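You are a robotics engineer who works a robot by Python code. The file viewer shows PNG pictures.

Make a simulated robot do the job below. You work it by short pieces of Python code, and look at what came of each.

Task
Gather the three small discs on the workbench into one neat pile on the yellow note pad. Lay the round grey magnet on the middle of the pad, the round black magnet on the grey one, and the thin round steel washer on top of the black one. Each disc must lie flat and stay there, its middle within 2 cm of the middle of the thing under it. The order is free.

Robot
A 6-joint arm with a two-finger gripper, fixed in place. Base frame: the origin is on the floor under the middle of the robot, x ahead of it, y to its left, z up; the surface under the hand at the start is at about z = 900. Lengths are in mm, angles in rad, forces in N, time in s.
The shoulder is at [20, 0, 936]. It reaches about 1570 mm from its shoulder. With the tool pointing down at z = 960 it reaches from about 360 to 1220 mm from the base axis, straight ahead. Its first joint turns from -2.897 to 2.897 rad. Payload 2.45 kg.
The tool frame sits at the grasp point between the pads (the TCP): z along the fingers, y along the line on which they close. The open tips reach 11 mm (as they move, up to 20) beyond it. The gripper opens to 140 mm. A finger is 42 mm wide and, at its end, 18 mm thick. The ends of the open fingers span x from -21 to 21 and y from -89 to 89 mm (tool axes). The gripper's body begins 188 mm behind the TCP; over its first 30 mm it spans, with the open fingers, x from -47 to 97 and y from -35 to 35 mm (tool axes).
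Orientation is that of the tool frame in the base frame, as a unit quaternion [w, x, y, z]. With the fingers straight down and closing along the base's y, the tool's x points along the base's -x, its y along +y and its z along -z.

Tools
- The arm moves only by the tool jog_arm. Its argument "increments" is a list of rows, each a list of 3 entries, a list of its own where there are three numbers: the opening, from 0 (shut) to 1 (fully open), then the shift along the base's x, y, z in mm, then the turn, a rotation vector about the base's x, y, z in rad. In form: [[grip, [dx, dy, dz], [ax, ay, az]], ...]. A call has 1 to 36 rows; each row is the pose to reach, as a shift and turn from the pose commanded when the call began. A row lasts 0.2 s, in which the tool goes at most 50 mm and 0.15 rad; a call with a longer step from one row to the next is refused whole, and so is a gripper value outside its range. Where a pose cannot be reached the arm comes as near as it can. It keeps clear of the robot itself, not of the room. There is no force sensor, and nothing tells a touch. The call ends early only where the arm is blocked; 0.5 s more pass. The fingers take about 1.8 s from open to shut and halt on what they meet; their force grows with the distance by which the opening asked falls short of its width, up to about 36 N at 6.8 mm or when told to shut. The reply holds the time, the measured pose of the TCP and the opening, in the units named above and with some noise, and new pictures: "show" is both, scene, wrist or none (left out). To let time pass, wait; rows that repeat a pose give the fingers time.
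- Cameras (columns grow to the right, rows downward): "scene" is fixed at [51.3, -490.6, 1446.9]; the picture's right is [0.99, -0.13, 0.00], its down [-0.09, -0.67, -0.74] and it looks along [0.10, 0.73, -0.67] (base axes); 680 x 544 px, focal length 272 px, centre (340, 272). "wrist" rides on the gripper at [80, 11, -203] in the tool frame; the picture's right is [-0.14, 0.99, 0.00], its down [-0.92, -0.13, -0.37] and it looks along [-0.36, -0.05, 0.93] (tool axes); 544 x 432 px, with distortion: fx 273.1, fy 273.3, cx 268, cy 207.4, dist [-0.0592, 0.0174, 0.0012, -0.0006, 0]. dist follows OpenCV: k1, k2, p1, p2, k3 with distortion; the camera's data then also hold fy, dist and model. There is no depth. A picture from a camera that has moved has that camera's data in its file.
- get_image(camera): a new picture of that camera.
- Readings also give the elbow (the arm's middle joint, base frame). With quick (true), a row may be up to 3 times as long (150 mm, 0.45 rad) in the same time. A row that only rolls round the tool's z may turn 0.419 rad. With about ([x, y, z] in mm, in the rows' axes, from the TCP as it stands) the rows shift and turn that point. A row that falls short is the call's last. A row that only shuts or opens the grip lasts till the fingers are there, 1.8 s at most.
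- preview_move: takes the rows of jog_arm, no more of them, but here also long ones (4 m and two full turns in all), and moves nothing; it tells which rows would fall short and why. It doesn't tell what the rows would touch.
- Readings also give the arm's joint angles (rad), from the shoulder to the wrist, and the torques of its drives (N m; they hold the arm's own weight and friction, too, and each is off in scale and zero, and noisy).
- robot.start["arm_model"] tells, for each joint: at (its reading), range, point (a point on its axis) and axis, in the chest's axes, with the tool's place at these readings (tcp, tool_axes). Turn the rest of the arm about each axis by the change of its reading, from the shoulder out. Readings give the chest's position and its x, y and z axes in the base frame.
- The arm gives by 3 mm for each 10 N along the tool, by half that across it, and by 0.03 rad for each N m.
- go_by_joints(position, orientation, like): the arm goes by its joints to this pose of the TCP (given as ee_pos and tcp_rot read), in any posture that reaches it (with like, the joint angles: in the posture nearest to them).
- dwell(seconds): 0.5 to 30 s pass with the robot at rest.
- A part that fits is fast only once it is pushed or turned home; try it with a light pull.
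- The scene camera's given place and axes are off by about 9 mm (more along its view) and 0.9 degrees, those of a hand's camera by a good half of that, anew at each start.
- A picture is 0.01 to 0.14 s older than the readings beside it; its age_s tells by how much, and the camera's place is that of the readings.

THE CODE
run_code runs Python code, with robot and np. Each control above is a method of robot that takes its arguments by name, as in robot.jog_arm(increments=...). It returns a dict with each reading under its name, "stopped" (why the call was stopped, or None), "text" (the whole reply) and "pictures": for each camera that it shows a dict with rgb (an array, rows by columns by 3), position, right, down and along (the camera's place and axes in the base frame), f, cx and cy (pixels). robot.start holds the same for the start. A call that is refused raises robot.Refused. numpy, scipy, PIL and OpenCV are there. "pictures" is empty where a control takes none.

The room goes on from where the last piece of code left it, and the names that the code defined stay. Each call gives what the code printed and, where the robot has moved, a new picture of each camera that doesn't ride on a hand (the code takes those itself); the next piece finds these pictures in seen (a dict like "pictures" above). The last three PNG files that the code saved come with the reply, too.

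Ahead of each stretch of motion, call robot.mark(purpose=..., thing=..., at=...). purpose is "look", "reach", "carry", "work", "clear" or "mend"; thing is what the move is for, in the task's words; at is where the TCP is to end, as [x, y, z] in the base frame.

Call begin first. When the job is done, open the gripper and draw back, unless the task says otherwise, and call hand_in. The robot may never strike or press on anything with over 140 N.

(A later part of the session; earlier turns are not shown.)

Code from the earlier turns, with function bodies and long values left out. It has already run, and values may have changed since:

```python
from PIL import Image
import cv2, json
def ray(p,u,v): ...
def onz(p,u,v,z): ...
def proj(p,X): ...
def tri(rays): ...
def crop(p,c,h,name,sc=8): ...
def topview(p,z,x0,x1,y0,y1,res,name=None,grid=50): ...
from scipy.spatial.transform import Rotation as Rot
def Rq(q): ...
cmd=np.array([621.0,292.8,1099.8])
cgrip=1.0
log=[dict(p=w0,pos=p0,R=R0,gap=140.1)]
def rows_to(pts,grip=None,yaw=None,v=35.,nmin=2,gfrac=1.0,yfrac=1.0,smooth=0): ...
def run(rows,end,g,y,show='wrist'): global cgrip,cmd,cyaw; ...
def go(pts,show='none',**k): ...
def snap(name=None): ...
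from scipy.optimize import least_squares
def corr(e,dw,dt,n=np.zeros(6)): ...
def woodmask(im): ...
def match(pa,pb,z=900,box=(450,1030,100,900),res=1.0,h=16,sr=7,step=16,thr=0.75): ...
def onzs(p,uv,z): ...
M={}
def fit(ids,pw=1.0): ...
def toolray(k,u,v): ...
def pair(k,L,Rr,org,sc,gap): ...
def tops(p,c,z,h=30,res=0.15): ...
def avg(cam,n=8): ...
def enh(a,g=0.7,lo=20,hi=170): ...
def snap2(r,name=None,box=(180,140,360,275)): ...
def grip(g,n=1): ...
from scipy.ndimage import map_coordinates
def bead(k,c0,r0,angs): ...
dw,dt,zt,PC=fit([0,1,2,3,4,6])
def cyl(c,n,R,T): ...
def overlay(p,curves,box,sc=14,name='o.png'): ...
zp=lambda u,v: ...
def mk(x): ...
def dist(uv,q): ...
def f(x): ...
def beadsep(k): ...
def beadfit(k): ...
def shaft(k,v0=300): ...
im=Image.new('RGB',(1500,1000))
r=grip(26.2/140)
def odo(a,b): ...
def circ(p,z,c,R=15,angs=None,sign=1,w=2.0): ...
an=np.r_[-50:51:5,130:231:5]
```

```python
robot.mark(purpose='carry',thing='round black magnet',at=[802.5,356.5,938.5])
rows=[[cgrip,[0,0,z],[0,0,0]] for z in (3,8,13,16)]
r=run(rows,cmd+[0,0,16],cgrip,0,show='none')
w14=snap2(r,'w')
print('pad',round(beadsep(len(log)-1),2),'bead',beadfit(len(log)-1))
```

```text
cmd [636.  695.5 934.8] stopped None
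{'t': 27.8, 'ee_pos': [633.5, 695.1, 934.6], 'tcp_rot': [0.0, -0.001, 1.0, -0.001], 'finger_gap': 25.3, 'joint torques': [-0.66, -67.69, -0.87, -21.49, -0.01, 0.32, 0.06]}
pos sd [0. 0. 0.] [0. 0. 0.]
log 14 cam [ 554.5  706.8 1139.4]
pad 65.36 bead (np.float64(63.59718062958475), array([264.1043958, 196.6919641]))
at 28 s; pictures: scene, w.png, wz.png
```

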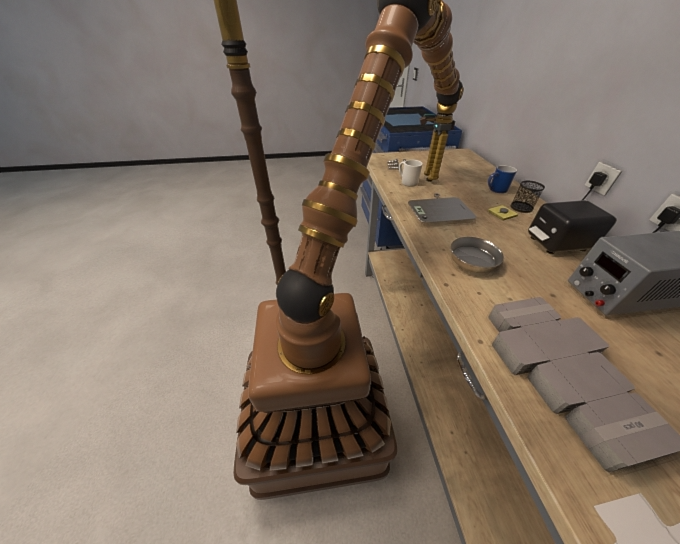

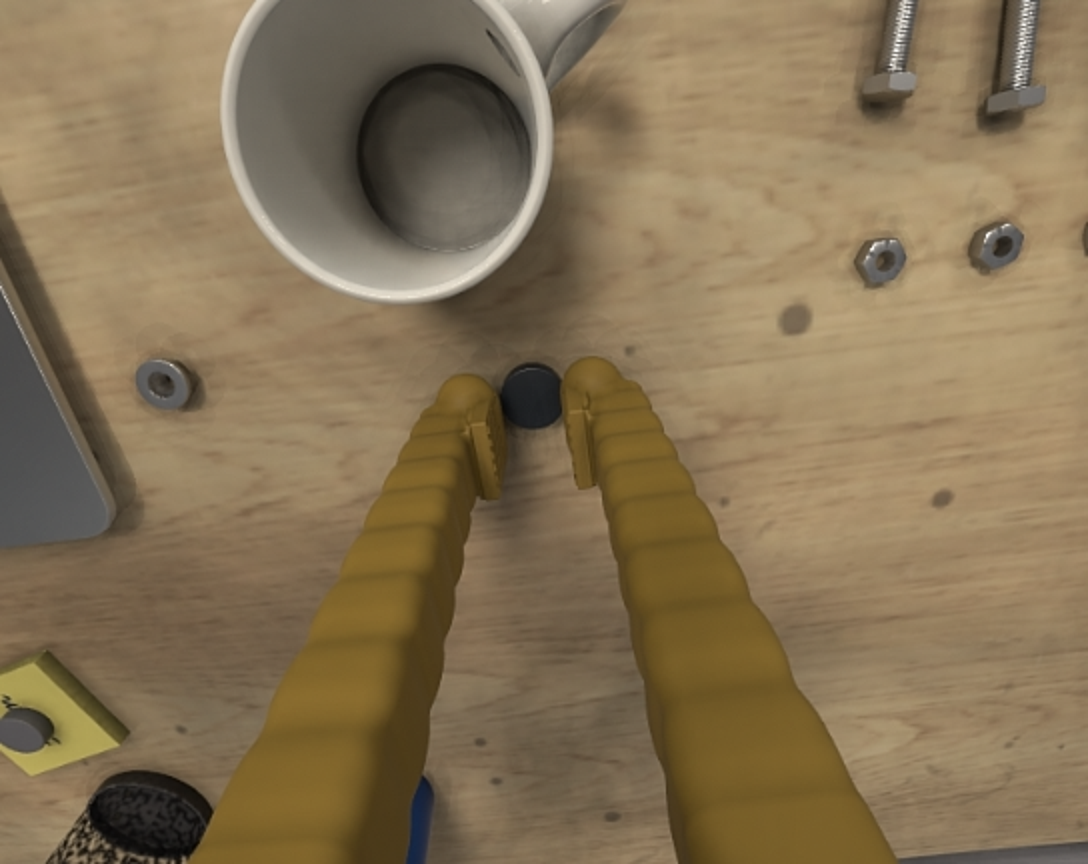

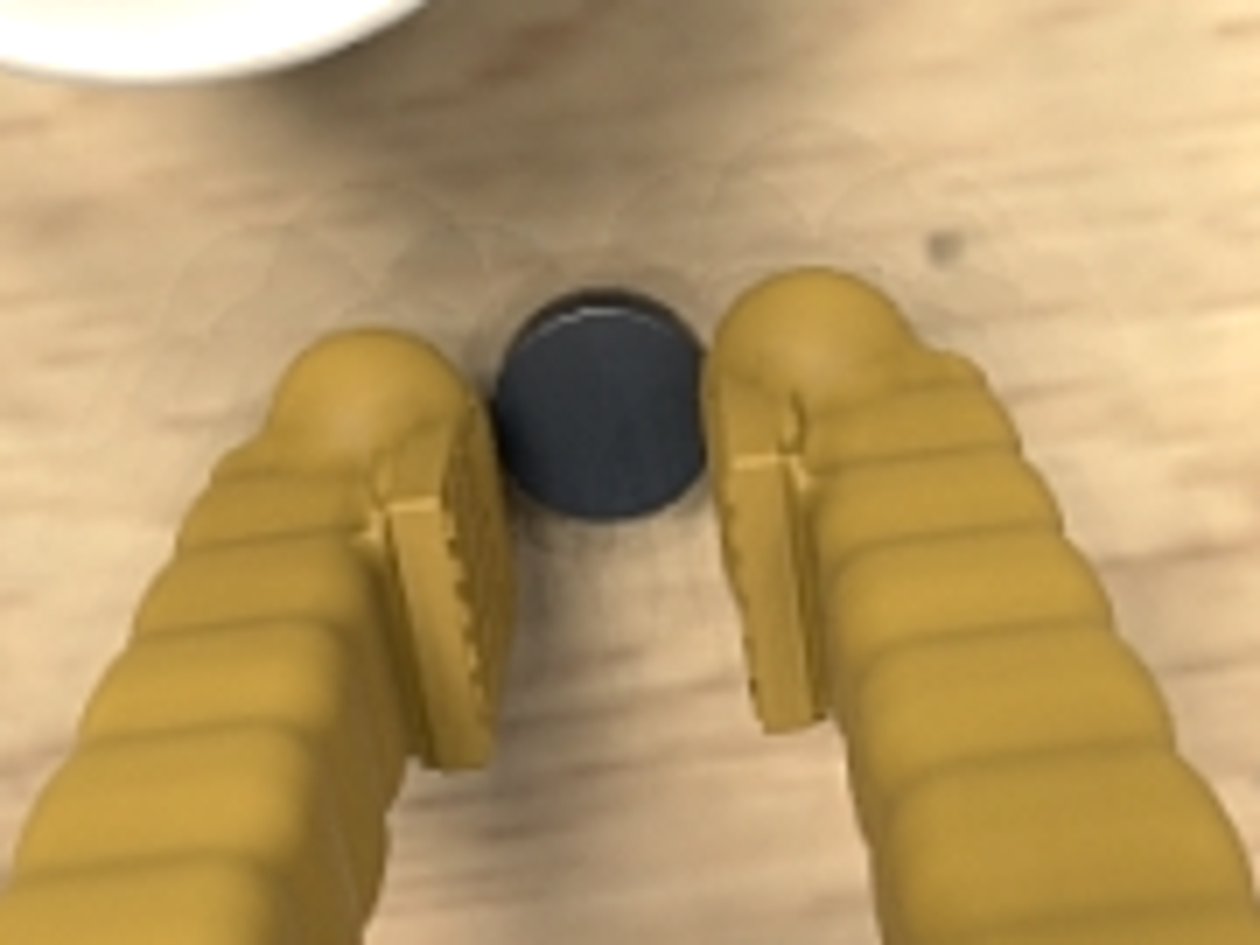

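```python
import time
def sim(path,T,P,dt=2.5e-5,rec=0):
    # plane model, mm / s / N ; disc between two round tips on a springy hand
    n=len(P['muf']);m=P['m']*1e-3;Rd=P.get('R',15.);H=P.get('H',4.05);I=m*(Rd**2/4+H*H/3);r=P['r']
    y=P['y0'].copy();z=np.full(n,H);a=np.zeros(n);vy=np.zeros(n);vz=np.zeros(n);w=np.zeros(n)
    Y,Z,G=[np.array(q,float)+np.zeros(n) for q in path(0.)];VY=np.zeros(n);VZ=np.zeros(n)
    if 'Z0' in P: Z=P['Z0'].copy()
    Mh=P['Mh']*1e-3;kn=50.;dn=1.2*np.sqrt(kn*m*0.4);out=[]
    Gp=G.copy();ns=int(T/dt)
    for i in range(ns):
        if i%40==0:
            Yc,Zc,Gc=path(i*dt);Y2,Z2,G2=path((i+40)*dt);vG=(G2-Gc)/(40*dt);G=Gc+np.zeros(n)
        G=G+vG*dt
        c,s=np.cos(a),np.sin(a);Fy=np.zeros(n);Fz=-m*9810.;Tq=np.zeros(n)
        HY=6.7*(Yc-Y)-2*np.sqrt(6.7*Mh)*VY;HZ=3.3*(Zc-Z)-2*P['zeta']*np.sqrt(3.3*Mh)*VZ
        for px,pz in((-Rd,-H),(Rd,-H),(-Rd,H),(Rd,H)):
            ry=c*px-s*pz;rz=s*px+c*pz;pen=-(z+rz)
            N=np.maximum(0,kn*pen-dn*(vz+w*ry))*(pen>0);lim=P['mut']*N
            f=np.clip(-(vy-w*rz)/P['ct'],-lim,lim);Fy=Fy+f;Fz=Fz+N;Tq=Tq+ry*N-rz*f
        for sg in(-1,1):
            by=Y+sg*(G/2+r);bz=Z+P['hc'];bvy=VY+sg*vG/2
            ly=c*(by-y)+s*(bz-z);lz=-s*(by-y)+c*(bz-z)
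            qy=np.clip(ly,-Rd,Rd);qz=np.clip(lz,-H,H);d=np.hypot(ly-qy,lz-qz)+1e-9
            ny=(c*(qy-ly)-s*(qz-lz))/d;nz=(s*(qy-ly)+c*(qz-lz))/d;ry=c*qy-s*qz;rz=s*qy+c*qz;pen=r-d
            # flat pad above the bead against the highest near corner
            py=-sg*1.;cy_=np.where(sg*c>0,Rd,-Rd);cz_=np.where(-sg*s>0,H,-H)
            k1=np.where(s>0,Rd,-Rd);ry2=c*k1-s*cz_;rz2=s*k1+c*cz_;pen2=np.where(z+rz2>bz,sg*(y+ry2)-sg*(Y+sg*G/2),-1)
            for ny_,nz_,ry_,rz_,pe in((ny,nz,ry,rz,pen),(py,0.,ry2,rz2,pen2)):
                uy=vy-w*rz_-bvy;uz=vz+w*ry_-VZ
                N=np.maximum(0,kn*pe-dn*(uy*ny_+uz*nz_))*(pe>0);lim=P['muf']*N
                f=np.clip(-(-uy*nz_+uz*ny_)/P['c'],-lim,lim)
                fy=N*ny_-f*nz_;fz=N*nz_+f*ny_;Fy=Fy+fy;Fz=Fz+fz;Tq=Tq+ry_*fz-rz_*fy;HY=HY-fy;HZ=HZ-fz
        HZ=HZ+np.maximum(0,-Z*200-VZ*1.0)*(Z<0)
        vy=vy+Fy/m*dt;vz=vz+Fz/m*dt;w=w+Tq/I*dt;y=y+vy*dt;z=z+vz*dt;a=a+w*dt
        VY=VY+HY/Mh*dt;VZ=VZ+HZ/Mh*dt;Y=Y+VY*dt;Z=Z+VZ*dt
        if rec and i%int(rec/dt)==0: out.append(np.array([y,z,np.degrees(a),Y,Z]))
    return y,z,np.degrees(a),Y,Z,np.array(out)
rng=np.random.default_rng(0)
def params(n):
    return dict(muf=rng.uniform(0.6,1.8,n),mut=rng.uniform(0.3,0.9,n),m=rng.uniform(0.025,0.045,n),r=np.full(n,12.3),hc=rng.uniform(10.7,12.3,n),c=rng.uniform(1.5,4,n),ct=rng.uniform(1.5,4,n),Mh=rng.uniform(3,10,n),zeta=rng.uniform(0.7,2.0,n),y0=rng.normal(0,0.05,n))
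n=300;P=params(n);P['Z0']=8.1+np.sqrt(12.3**2-8.6**2)-P['hc'];t0=time.time()
off=rng.normal(0,0.3,n)
res=sim(lambda t:(off,-0.3,min(37.,22.6+78*max(0,t-0.1))),0.7,P)
print(time.time()-t0);up=np.abs(np.abs(res[2])-90)<20;print('upright',up.mean())
for lo in np.arange(0.6,1.8,0.2): k=(P['muf']>lo)&(P['muf']<lo+0.2);print(round(lo,1),up[k].mean().round(2),np.abs(res[0][k&up]).mean() if (k&up).any() else None)
```

```text
6.700344562530518
upright 0.0
0.6 0.0 None
0.8 0.0 None
1.0 0.0 None
1.2 0.0 None
1.4 0.0 None
1.6 0.0 None
code29:46: RuntimeWarning: Mean of empty slice.
  for lo in np.arange(0.6,1.8,0.2): k=(P['muf']>lo)&(P['muf']<lo+0.2);print(round(lo,1),up[k].mean().round(2),np.abs(res[0][k&up]).mean() if (k&up).any() else None)
numpy/_core/_methods.py:144: RuntimeWarning: invalid value encountered in scalar divide
  ret = ret.dtype.type(ret / rcount)
1.8 nan None
at 28 s; pictures: none, as the robot has not moved
```

```python
n=2400;P=params(n);P['muf']=rng.uniform(0.5,1.8,n)
e0=rng.uniform(0,9,n)      # bead centre outside of the rim at first touch
sl=rng.uniform(0,2.0,n)    # outward per down
spd=rng.choice([12.,30.],n)
zt0=8.1+np.sqrt(12.3**2-e0**2)-P['hc']
G0=34.;Y0=-15-e0+12.3+G0/2
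def path(t):
    d=np.maximum(0,spd*t)-0.5
    dz=np.minimum(d,zt0+0.5); 
    yy=np.minimum(np.where(d<zt0+0.5,d*sl,(zt0+0.5)*sl+(d-zt0-0.5)*np.maximum(sl,1)),22-e0)
    return Y0-yy,zt0-dz,G0
t0=time.time();res=sim(path,2.2,P,dt=4e-5*0.6);print(time.time()-t0)
ang=res[2];ok=(ang>30)&(ang<150)
def table(ok,k0):
    print('rows e0 0-3,3-5,5-7,7-9 ; cols slope 0-.4,.4-.8,.8-1.3,1.3-2')
    for a,b in((0,3),(3,5),(5,7),(7,9)):
        print([round(ok[k0&(e0>a)&(e0<b)&(sl>c)&(sl<d)].mean(),2).item() for c,d in((0,.4),(.4,.8),(.8,1.3),(1.3,2))])
for lo,hi in((0.5,0.85),(0.85,1.25),(1.25,1.8)):
    for v in(12,30): print('mu',lo,hi,'v',v);table(ok,(P['muf']>lo)&(P['muf']<hi)&(spd==v))
print(np.histogram(ang,np.arange(-190,200,20)))
```

```text
67.22518372535706
mu 0.5 0.85 v 12
rows e0 0-3,3-5,5-7,7-9 ; cols slope 0-.4,.4-.8,.8-1.3,1.3-2
[0.0, 0.0, 0.0, 0.0]
[0.0, 0.0, 0.0, 0.0]
[0.0, 0.0, 0.0, 0.0]
[0.0, 0.0, 0.0, 0.0]
mu 0.5 0.85 v 30
rows e0 0-3,3-5,5-7,7-9 ; cols slope 0-.4,.4-.8,.8-1.3,1.3-2
[0.07, 0.0, 0.0, 0.03]
[0.0, 0.07, 0.0, 0.0]
[0.0, 0.0, 0.0, 0.0]
[0.0, 0.0, 0.0, 0.0]
mu 0.85 1.25 v 12
rows e0 0-3,3-5,5-7,7-9 ; cols slope 0-.4,.4-.8,.8-1.3,1.3-2
[0.05, 0.4, 0.8, 0.63]
[0.0, 0.07, 0.48, 0.11]
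[0.0, 0.0, 0.08, 0.0]
[0.0, 0.0, 0.0, 0.0]
mu 0.85 1.25 v 30
rows e0 0-3,3-5,5-7,7-9 ; cols slope 0-.4,.4-.8,.8-1.3,1.3-2
[0.5, 0.76, 0.69, 0.34]
[0.12, 0.56, 0.59, 0.0]
[0.0, 0.0, 0.06, 0.0]
[0.0, 0.0, 0.0, 0.0]
mu 1.25 1.8 v 12
rows e0 0-3,3-5,5-7,7-9 ; cols slope 0-.4,.4-.8,.8-1.3,1.3-2
[0.06, 0.5, 0.9, 0.96]
[0.0, 0.0, 0.5, 0.16]
[0.0, 0.0, 0.12, 0.0]
[0.0, 0.0, 0.0, 0.0]
mu 1.25 1.8 v 30
rows e0 0-3,3-5,5-7,7-9 ; cols slope 0-.4,.4-.8,.8-1.3,1.3-2
[0.61, 0.97, 1.0, 0.74]
[0.0, 0.62, 0.61, 0.2]
[0.0, 0.08, 0.21, 0.0]
[0.0, 0.0, 0.0, 0.0]
(array([   0,    0,    0,    0,    0,    0,    0,    0,    0, 1881,    7,
          5,    0,  261,  246,    0,    0,    0,    0]), array([-190, -170, -150, -130, -110,  -90,  -70,  -50,  -30,  -10,   10,
         30,   50,   70,   90,  110,  130,  150,  170,  190]))
at 28 s; pictures: none, as the robot has not moved
```

```python
n=3000;P=params(n);P['muf']=rng.uniform(0.7,1.6,n)
e0=rng.uniform(-3,4.5,n);sl=rng.uniform(0.4,1.6,n);spd=rng.choice([25.,40.,60.],n)
zt0=8.1+np.sqrt(12.3**2-np.maximum(e0,0)**2)-P['hc'];Y0=-15-e0+12.3+G0/2
def path(t):
    d=np.maximum(0,spd*t)-1.5
    dz=np.minimum(d,zt0+0.5)
    yy=np.minimum(np.where(d<zt0+0.5,d*sl,(zt0+0.5)*sl+(d-zt0-0.5)*np.maximum(sl,1)),28-e0)
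    return Y0-yy,zt0-dz,G0
t0=time.time();res=sim(path,1.6,P,dt=2.4e-5);print(time.time()-t0)
ang=res[2];ok=(ang>30)&(ang<150)
def table(ok,k0):
    for a,b in((-3,-1.5),(-1.5,0),(0,1.5),(1.5,3),(3,4.5)):
        print((a,b),[round(ok[k0&(e0>a)&(e0<b)&(sl>c)&(sl<d)].mean(),2).item() for c,d in((.4,.7),(.7,1.0),(1,1.3),(1.3,1.6))])
for lo,hi in((0.7,1.1),(1.1,1.6)):
    for v in(25,40,60): print('mu',lo,hi,'v',v);table(ok,(P['muf']>lo)&(P['muf']<hi)&(spd==v))
k=ok&(e0>-0.5)&(e0<2.5)&(sl>0.7)&(sl<1.3)
print('disc y',np.percentile(res[0][k],[5,50,95]),'hand',np.percentile(res[3][k],[5,50,95]),np.percentile(ang[k],[5,25,50,75,95]))
```

```text
57.17303395271301
mu 0.7 1.1 v 25
(-3, -1.5) [0.61, 0.56, 0.41, 0.0]
(-1.5, 0) [0.35, 0.5, 0.37, 0.23]
(0, 1.5) [0.42, 0.54, 0.47, 0.3]
(1.5, 3) [0.32, 0.45, 0.42, 0.11]
(3, 4.5) [0.24, 0.4, 0.39, 0.1]
mu 0.7 1.1 v 40
(-3, -1.5) [0.32, 0.14, 0.23, 0.19]
(-1.5, 0) [0.29, 0.28, 0.11, 0.12]
(0, 1.5) [0.46, 0.38, 0.35, 0.28]
(1.5, 3) [0.45, 0.46, 0.2, 0.17]
(3, 4.5) [0.4, 0.46, 0.05, 0.07]
mu 0.7 1.1 v 60
(-3, -1.5) [0.19, 0.35, 0.13, 0.18]
(-1.5, 0) [0.3, 0.18, 0.21, 0.36]
(0, 1.5) [0.31, 0.48, 0.31, 0.36]
(1.5, 3) [0.45, 0.55, 0.44, 0.22]
(3, 4.5) [0.56, 0.33, 0.28, 0.0]
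mu 1.1 1.6 v 25
(-3, -1.5) [1.0, 1.0, 0.95, 1.0]
(-1.5, 0) [1.0, 1.0, 1.0, 1.0]
(0, 1.5) [0.92, 1.0, 1.0, 0.85]
(1.5, 3) [0.54, 1.0, 0.9, 0.64]
(3, 4.5) [0.38, 0.6, 0.48, 0.2]
mu 1.1 1.6 v 40
(-3, -1.5) [0.96, 1.0, 1.0, 0.95]
(-1.5, 0) [0.96, 1.0, 1.0, 1.0]
(0, 1.5) [1.0, 0.97, 1.0, 0.92]
(1.5, 3) [0.92, 1.0, 0.84, 0.48]
(3, 4.5) [0.58, 0.74, 0.36, 0.11]
mu 1.1 1.6 v 60
(-3, -1.5) [0.96, 1.0, 1.0, 1.0]
(-1.5, 0) [1.0, 0.97, 0.97, 1.0]
(0, 1.5) [1.0, 1.0, 0.91, 0.62]
(1.5, 3) [1.0, 0.79, 0.4, 0.18]
(3, 4.5) [0.68, 0.44, 0.21, 0.12]
disc y [-18.43236306 -17.13883283 -11.26698144] hand [-13.7        -13.7        -13.69274787] [52.0345627  89.99998859 90.         90.00000783 90.0000153 ]
at 28 s; pictures: none, as the robot has not moved
```

```python
p=corr(log[14],dw,dt);c=circ(p,907.3,(638,693),15.5,an);print(c)
yd=c[1]+(cmd[1]-(p['position'][1]-14.0));print('disc y in command terms',yd)
if abs(yd-695.8)<1.5:
    robot.mark(purpose='mend',thing='round black magnet',at=[636,681,921.3])
    g=34/140;o=yd-695.8
    pts=[(700,934),(707,933),(712,931.5),(711.8,929.4),(707.4,924.3),(703,919.3),(697.5,919.5),(691.5,920),(685.5,920.6),(681,921.3)]
    rows=[[g,[0.,float(y+o-cmd[1]),float(z-cmd[2])],[0,0,0]] for y,z in pts]
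    r=run(rows,[636,681+o,921.3],g,0,show='none')
    w15=snap2(r,'w')
    topview(corr(log[-1],dw,dt),914,590,700,630,740,0.12,'t.png',grid=10);
```

```text
[637.82 693.17  15.88]
disc y in command terms 696.0717239708114
cmd [636.  681.3 921.3] stopped None
{'t': 30.2, 'ee_pos': [636.1, 684.2, 927.3], 'tcp_rot': [0.0, 0.0, 1.0, -0.004], 'finger_gap': 33.6, 'joint torques': [2.05, -52.53, 0.62, -9.24, -0.84, 1.04, 0.06]}
pos sd [0. 0. 0.] [0. 0. 0.]
log 15 cam [ 557.1  697.2 1131.8]
at 30 s; pictures: scene, w.png, wz.png, t.png
```

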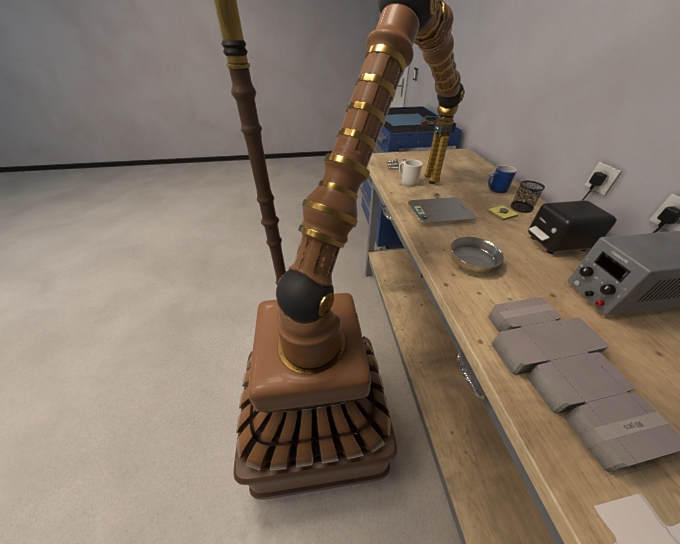

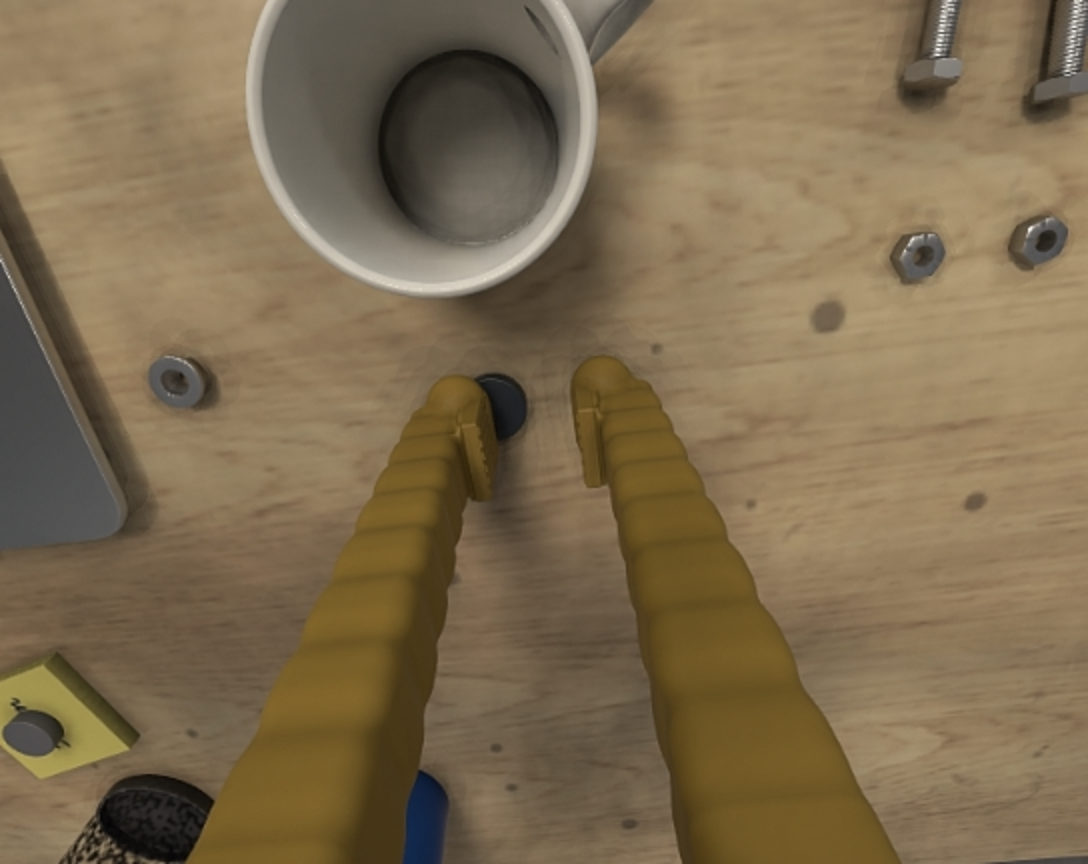

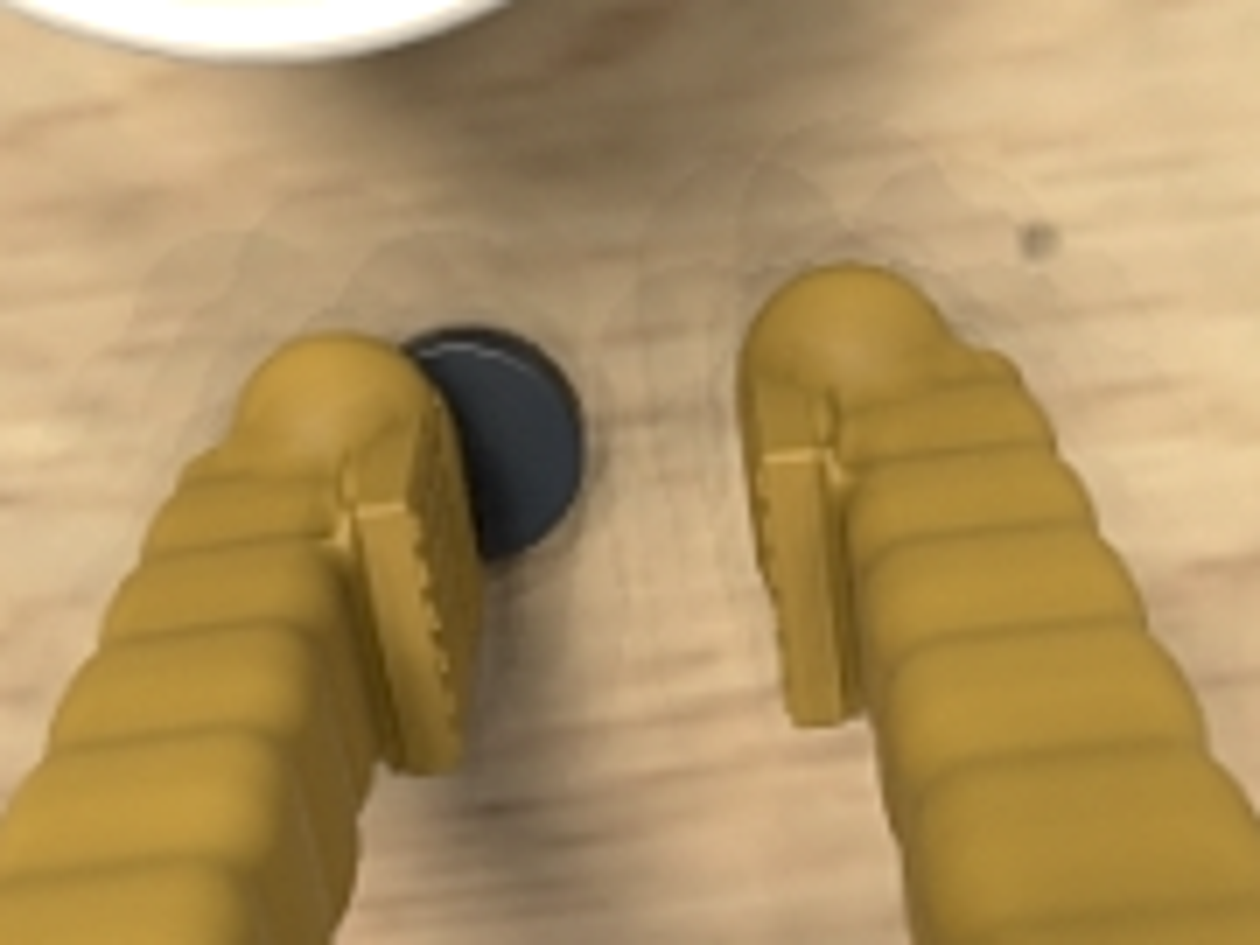

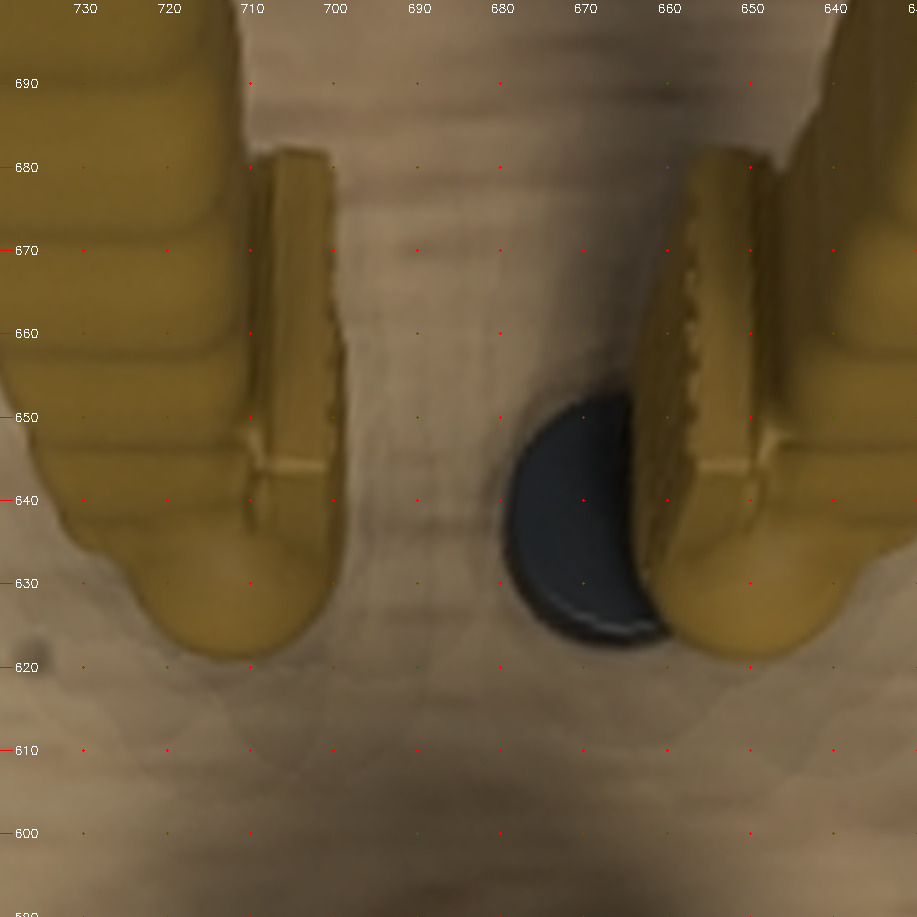

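```python
robot.mark(purpose='mend',thing='round black magnet',at=[638,666.5,917.8])
g=44/140
pts=[(636.5,683.5,926),(636.8,683.5,932),(637.3,679,936),(638,671,936),(638,666.5,933),(638,666.5,927),(638,666.5,921),(638,666.5,917.8)]
gs=[cgrip,cgrip]+[g]*6
rows=[[gg,[float(a) for a in np.array(q)-cmd],[0,0,0]] for gg,q in zip(gs,pts)]
r=run(rows,pts[-1],g,0,show='none')
w16=snap2(r,'w')
topview(corr(log[-1],dw,dt),907.3,590,700,610,720,0.12,'t.png',grid=10);
```

```text
cmd [638.  666.5 917.8] stopped None
{'t': 31.9, 'ee_pos': [638.5, 668.2, 919.8], 'tcp_rot': [0.001, 0.0, 1.0, 0.001], 'finger_gap': 44.6, 'joint torques': [4.72, -61.0, 0.15, -20.67, -1.25, -0.65, -0.23]}
pos sd [0. 0. 0.] [0. 0. 0.]
log 16 cam [ 556.6  679.4 1124.4]
at 32 s; pictures: scene, w.png, wz.png, t.png
```

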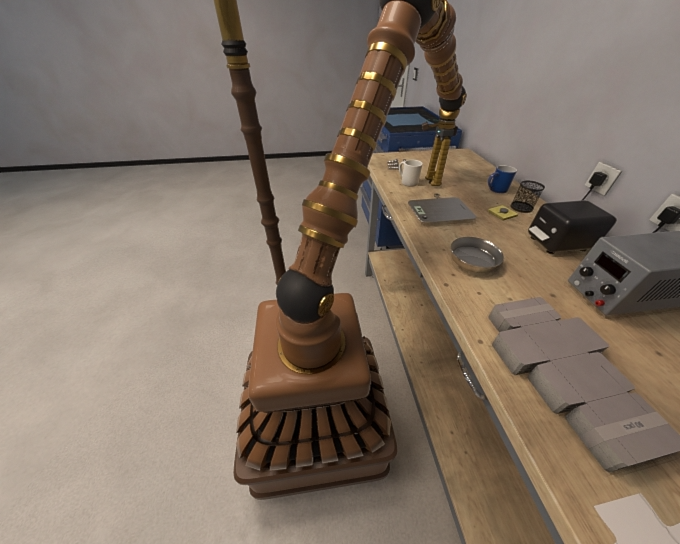

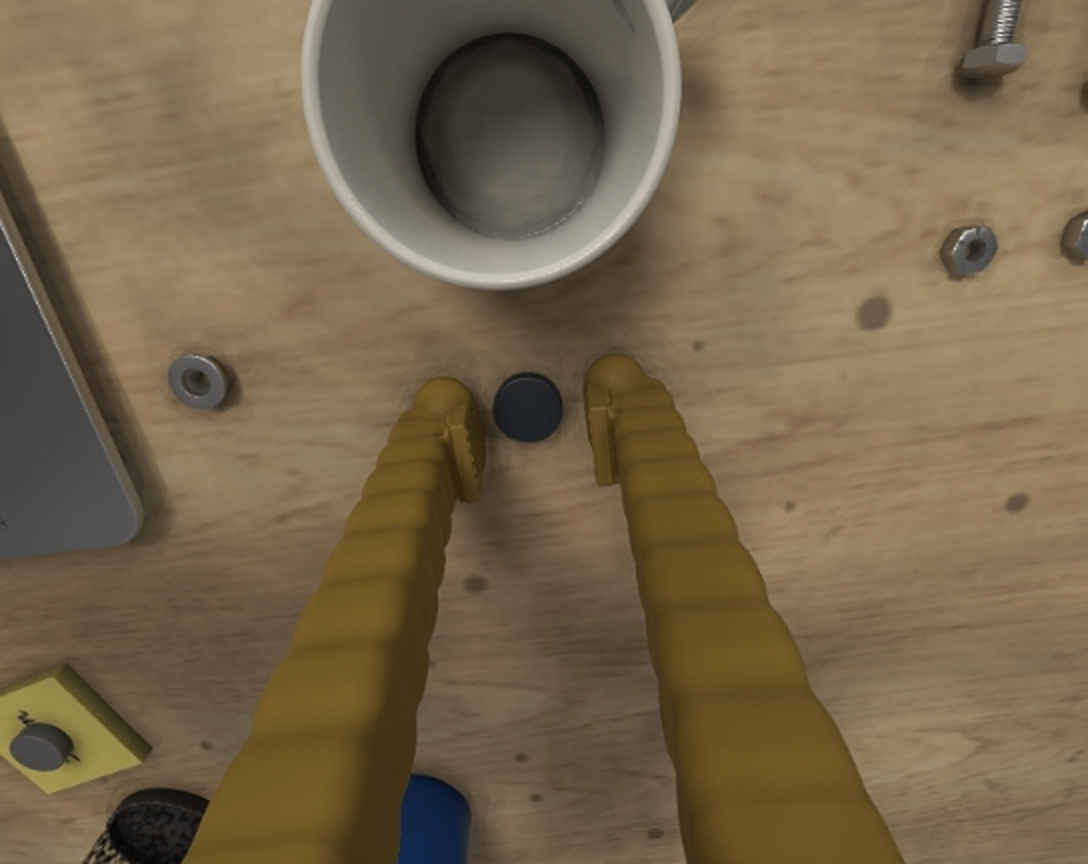

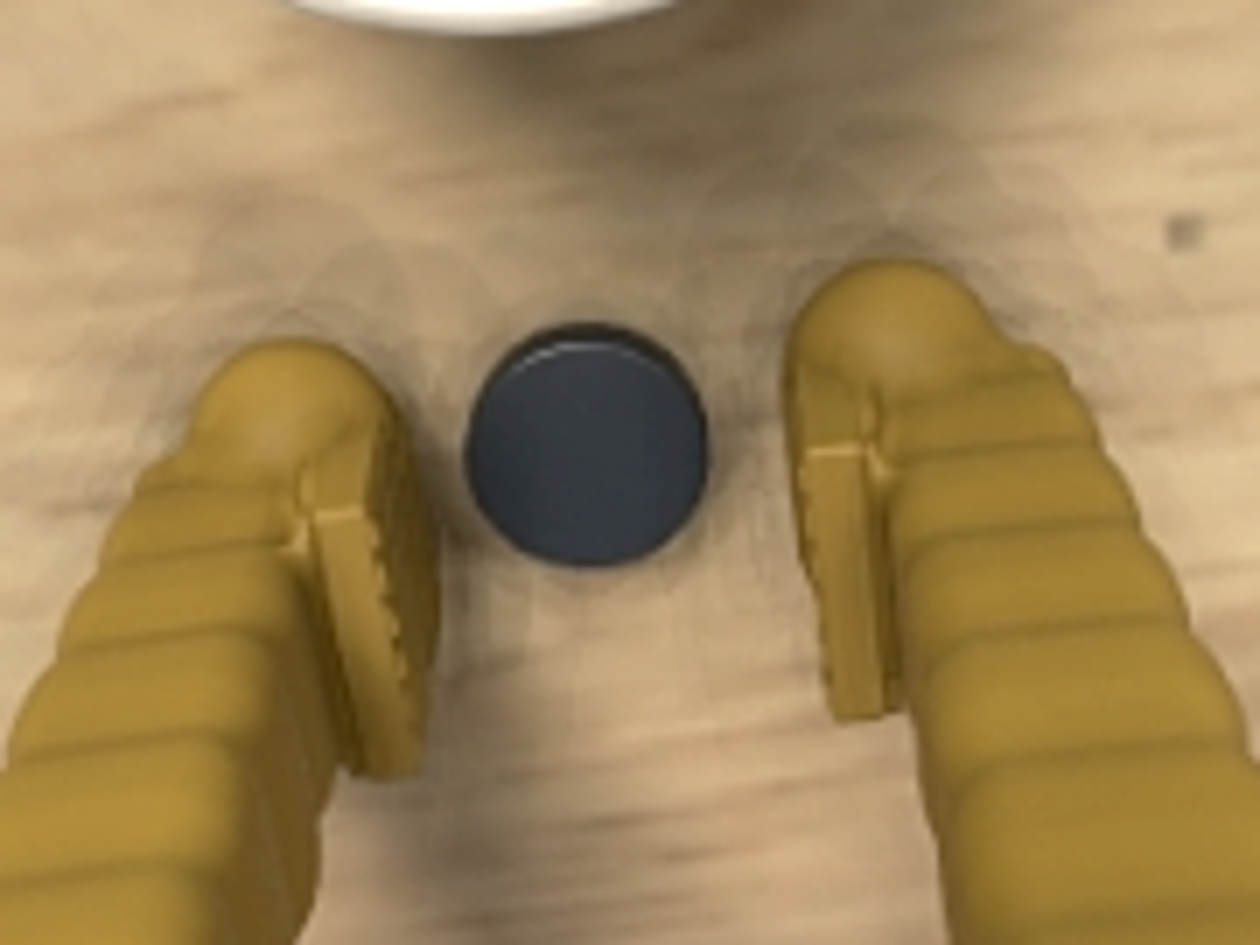

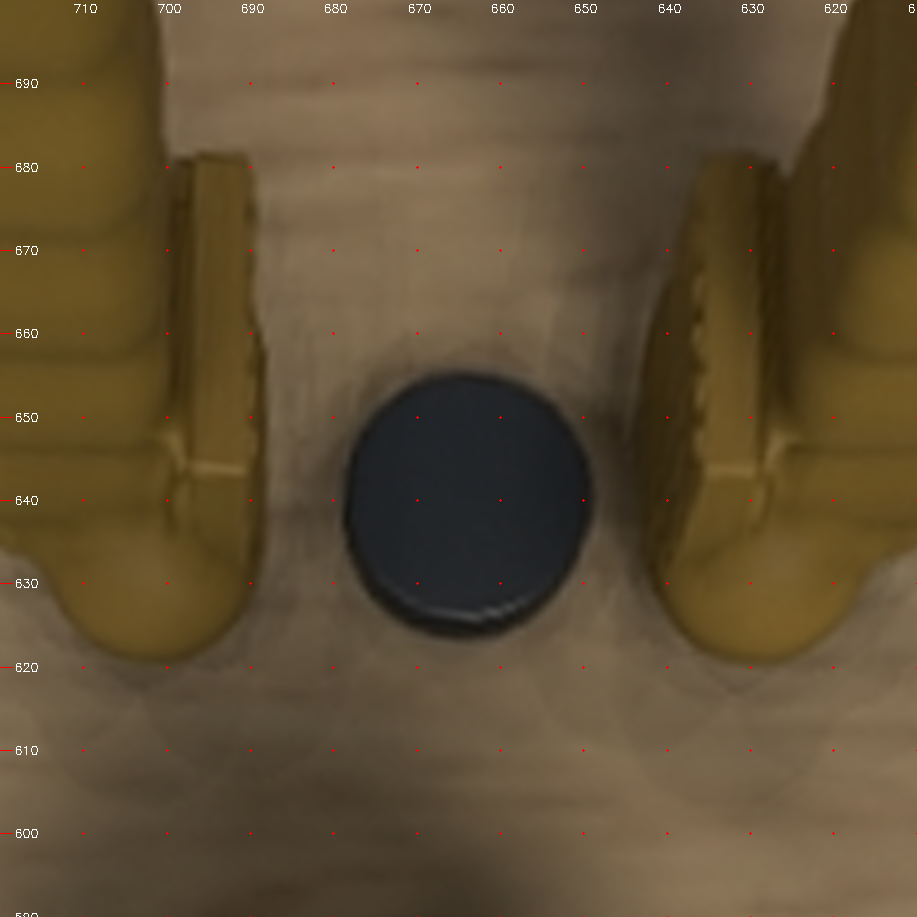

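```python
r=grip(27.8/140)
w17=snap2(r,'w')
print('pad',round(beadsep(len(log)-1),2),'bead',beadfit(len(log)-1));odo(16,17);
```

```text
cmd [638.  666.5 917.8] stopped None
{'t': 33.3, 'ee_pos': [637.1, 668.4, 921.0], 'tcp_rot': [0.001, 0.0, 1.0, 0.0], 'finger_gap': 27.2, 'joint torques': [0.94, -58.83, 0.06, -16.09, -0.58, 0.53, -0.01]}
pos sd [0. 0. 0.] [0. 0. 0.]
log 17 cam [ 558.2  681.3 1124.5]
pad 67.84 bead (np.float64(66.38122109277711), array([264.18543868, 196.58308578]))
16 17 172 dcam [0.29 1.13 0.47] drot [-0.002  -0.0005 -0.0003] dTCP [0.39 0.7  0.53]
at 33 s; pictures: scene, w.png, wz.png
```

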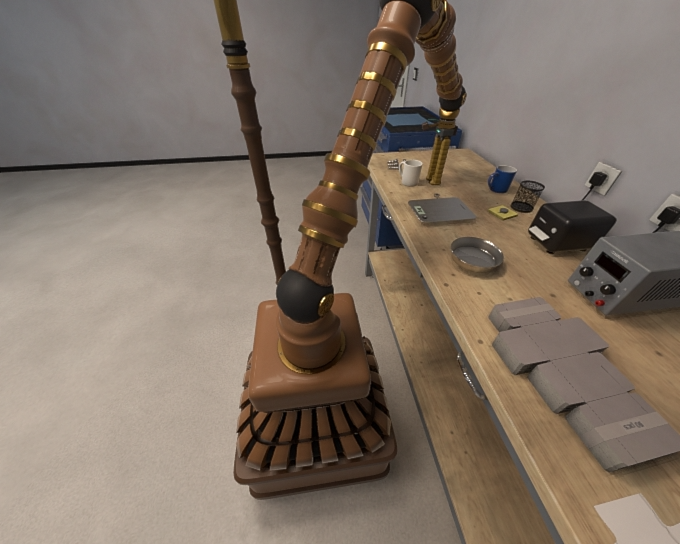

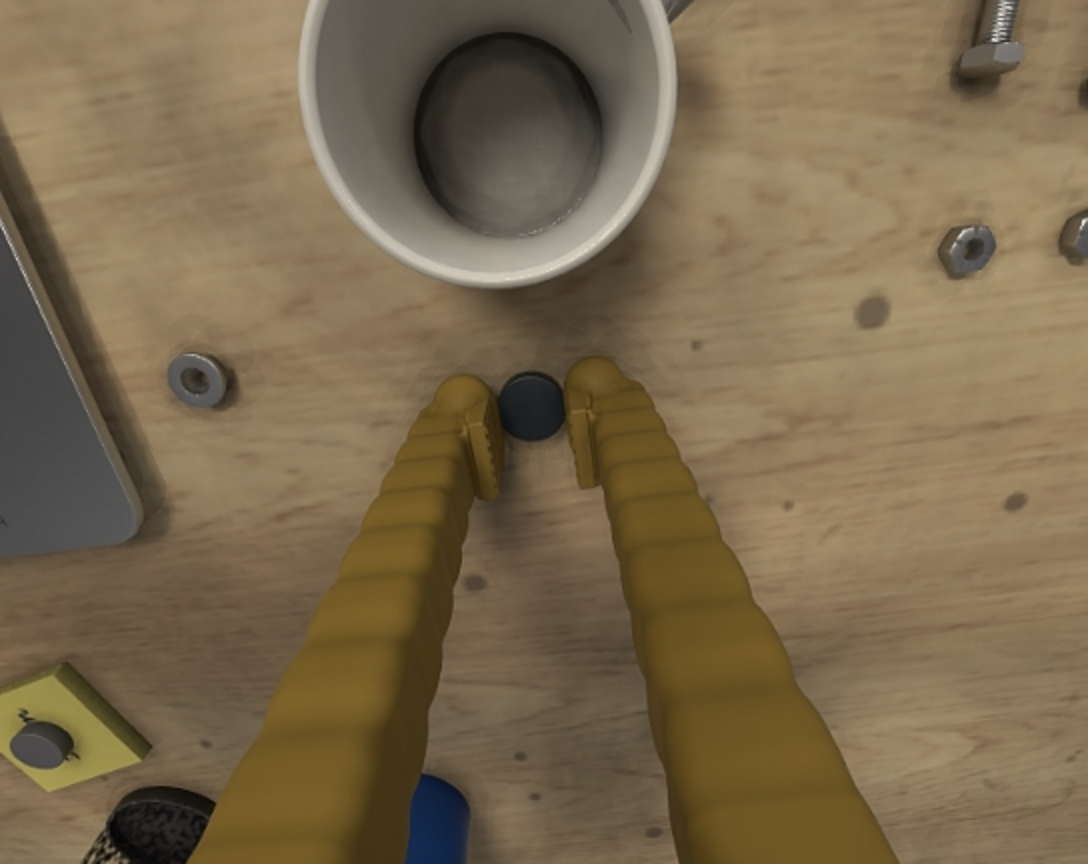

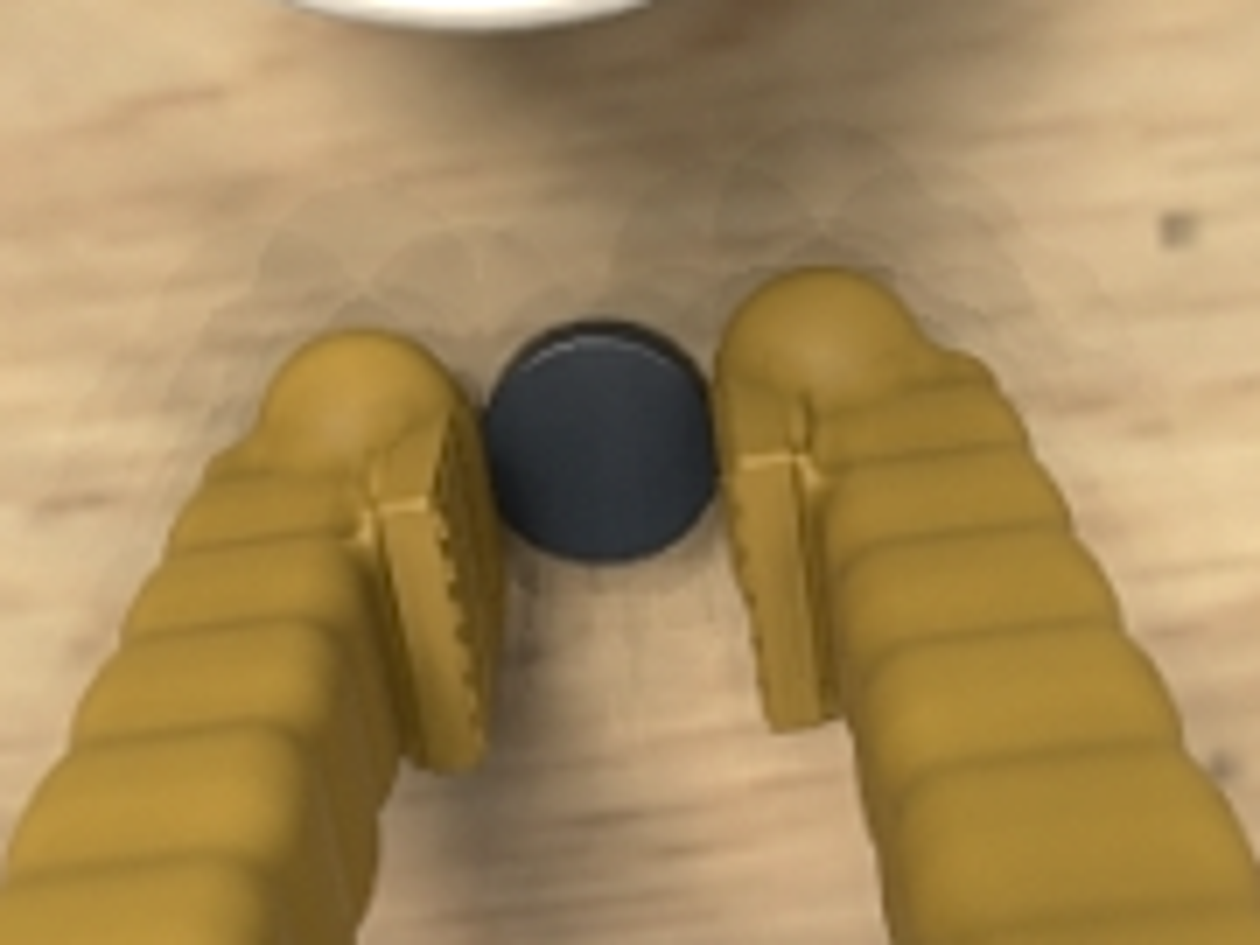

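```python
robot.mark(purpose='carry',thing='round black magnet',at=[802.5,356.5,938.5])
rows=[[cgrip,[0,1.5,z],[0,0,0]] for z in (24,28)]
r=run(rows,cmd+[0,1.5,28],cgrip,0,show='none')
w18=snap2(r,'w')
print('pad',round(beadsep(len(log)-1),2),'bead',beadfit(len(log)-1))
```

```text
cmd [638.  668.  945.8] stopped None
{'t': 34.5, 'ee_pos': [639.0, 668.3, 946.5], 'tcp_rot': [0.001, 0.0, 1.0, 0.0], 'finger_gap': 27.7, 'joint torques': [1.14, -65.51, 0.24, -20.77, -0.02, 0.06, 0.16]}
pos sd [0. 0. 0.] [0. 0. 0.]
log 18 cam [ 558.7  680.1 1150.1]
pad 67.37 bead (np.float64(65.72743242019455), array([264.16123017, 196.7744056 ]))
at 35 s; pictures: scene, w.png, wz.png
```

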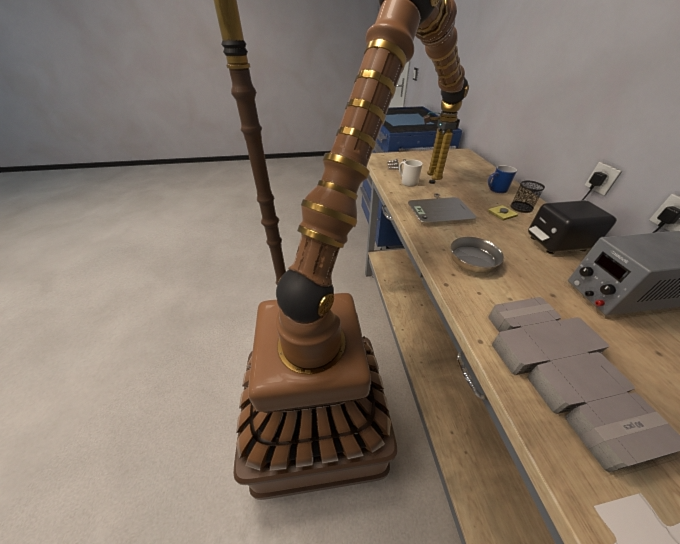

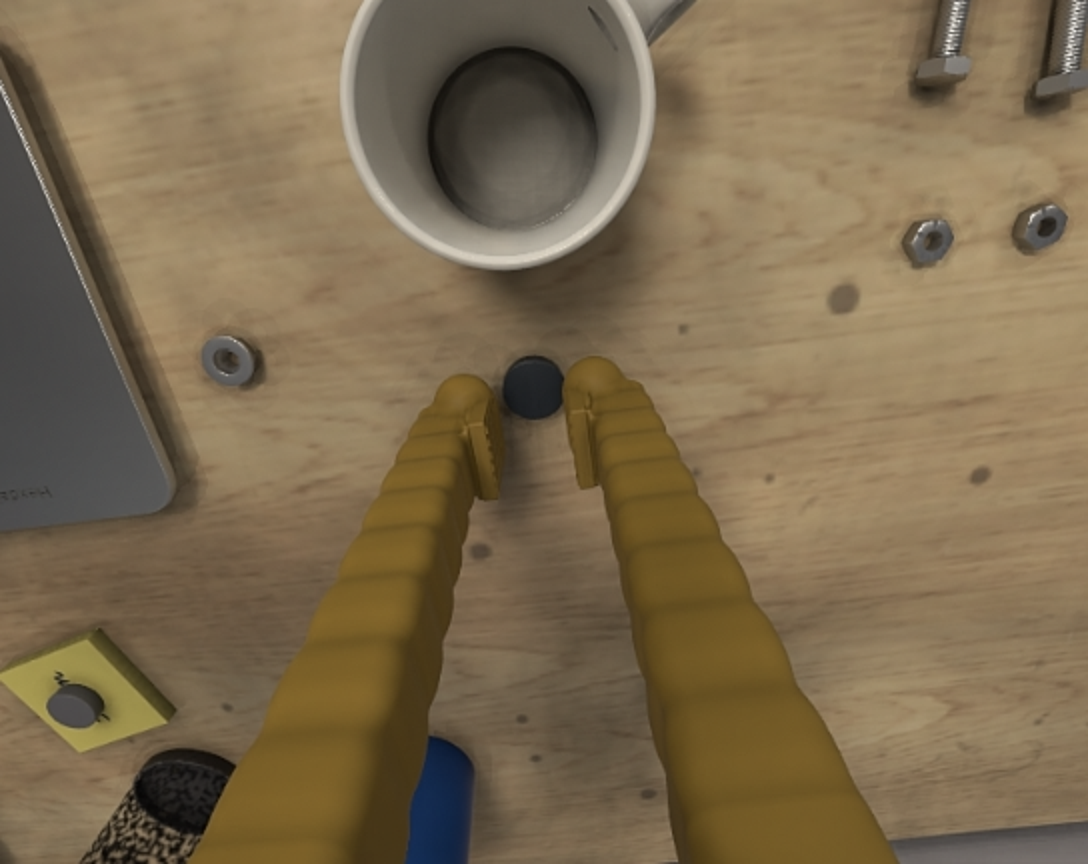

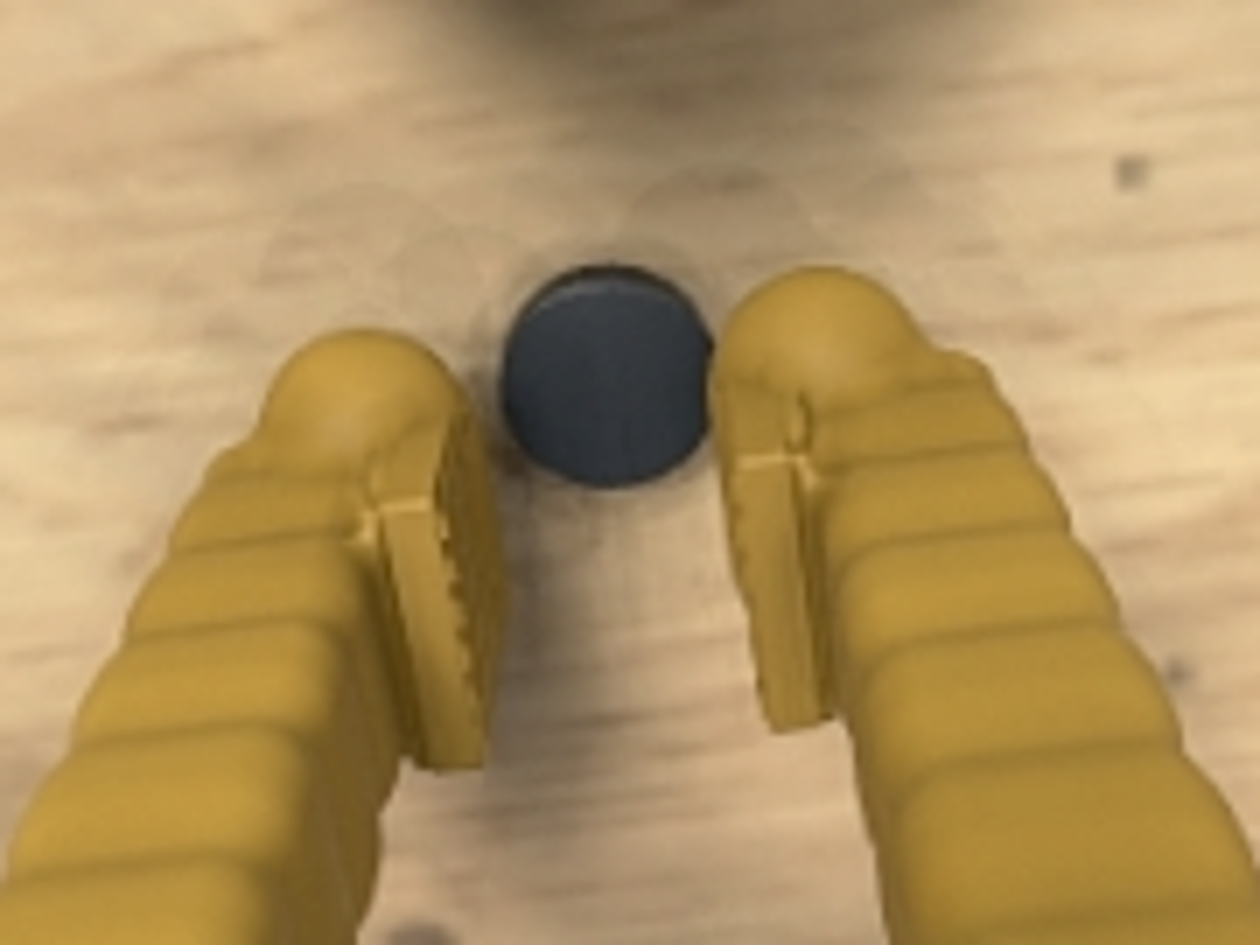

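```python
pa,pb=odo(17,18);print(circ(pa,907.3,(640,665.5),15.5,an),circ(pb,907.3,(640,665.5),15.5,an))
pa,pb=odo(16,18);print(circ(pa,907.3,(640,664),15.5,an),circ(pb,907.3,(640,665.5),15.5,an))
ids=[0,1,3,6,7,11,14,16,18]
for pr in ((3,7),(6,7),(3,11),(6,11),(11,14),(11,16),(16,18),(14,18),(7,16),(1,18),(0,18),(1,14)):
    M[pr]=match(corr(log[pr[0]],dw,dt),corr(log[pr[1]],dw,dt),box=(450,1030,300,950),step=26);print(pr,len(M[pr]),end=' ')
dw2,dt2,zt2,PC=fit(ids)
for zz,nm in((zt2+10.5,'c.png'),):
    im=np.vstack([np.hstack([tops(PC[k],(606,527),zz,20,0.1) for k in ks]) for ks in ((0,3,7),(11,16,18))])
    Image.fromarray(im).save(nm)
im=np.vstack([np.hstack([tops(PC[k],(639,693),zt2+8,22,0.11) for k in (0,3,7)]),np.hstack([tops(PC[k],(639,693),zt2+8,22,0.11) for k in (1,11,14)])])
Image.fromarray(im).save('d.png')
```

```text
17 18 183 dcam [ 1.24 -0.64 25.12] drot [-0.0001  0.      0.0001] dTCP [ 1.24 -0.65 25.12]
[640.67 667.3   15.9 ] [641.7  666.7   15.56]
16 18 172 dcam [ 1.43  0.39 25.65] drot [-0.0019 -0.0007 -0.0002] dTCP [ 1.570e+00 -1.000e-02  2.573e+01]
[639.42 664.18  15.97] [641.26 666.66  15.81]
(3, 7) 104 (6, 7) 108 (3, 11) 37 (6, 11) 37 (11, 14) 125 (11, 16) 99 (16, 18) 123 (14, 18) 120 (7, 16) 37 (1, 18) 54 (0, 18) 42 (1, 14) 49 dw [-0.005   0.0001  0.0021] [0.0008 0.0008 0.0012] dt [ 0.33 -0.29  0.05] [3.   3.   2.87] z 899.25 2.88 cost 90.40841409132972 2987
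0 [-0.17  0.03  0.09] [ 0.0009 -0.0006  0.0004]
1 [-0.01  0.79  0.28] [ 0.0019  0.0005 -0.    ]
3 [-0.52 -0.32  0.49] [-0.0008  0.0006  0.0005]
6 [-0.05 -0.11  0.52] [ 0.0003 -0.0011 -0.0002]
7 [ 0.77 -0.16 -0.23] [-0.0008 -0.0009 -0.0006]
11 [-0.   -0.06 -0.  ] [-0.0004 -0.0005  0.0001]
14 [ 0.01 -0.02 -0.37] [-0.0002  0.0008  0.0001]
16 [ 0.26  0.06 -0.33] [-0.0009  0.0011 -0.0004]
18 [-0.28 -0.21 -0.45] [-0.     -0.0001 -0.0001]
at 35 s; pictures: c.png, d.png
```

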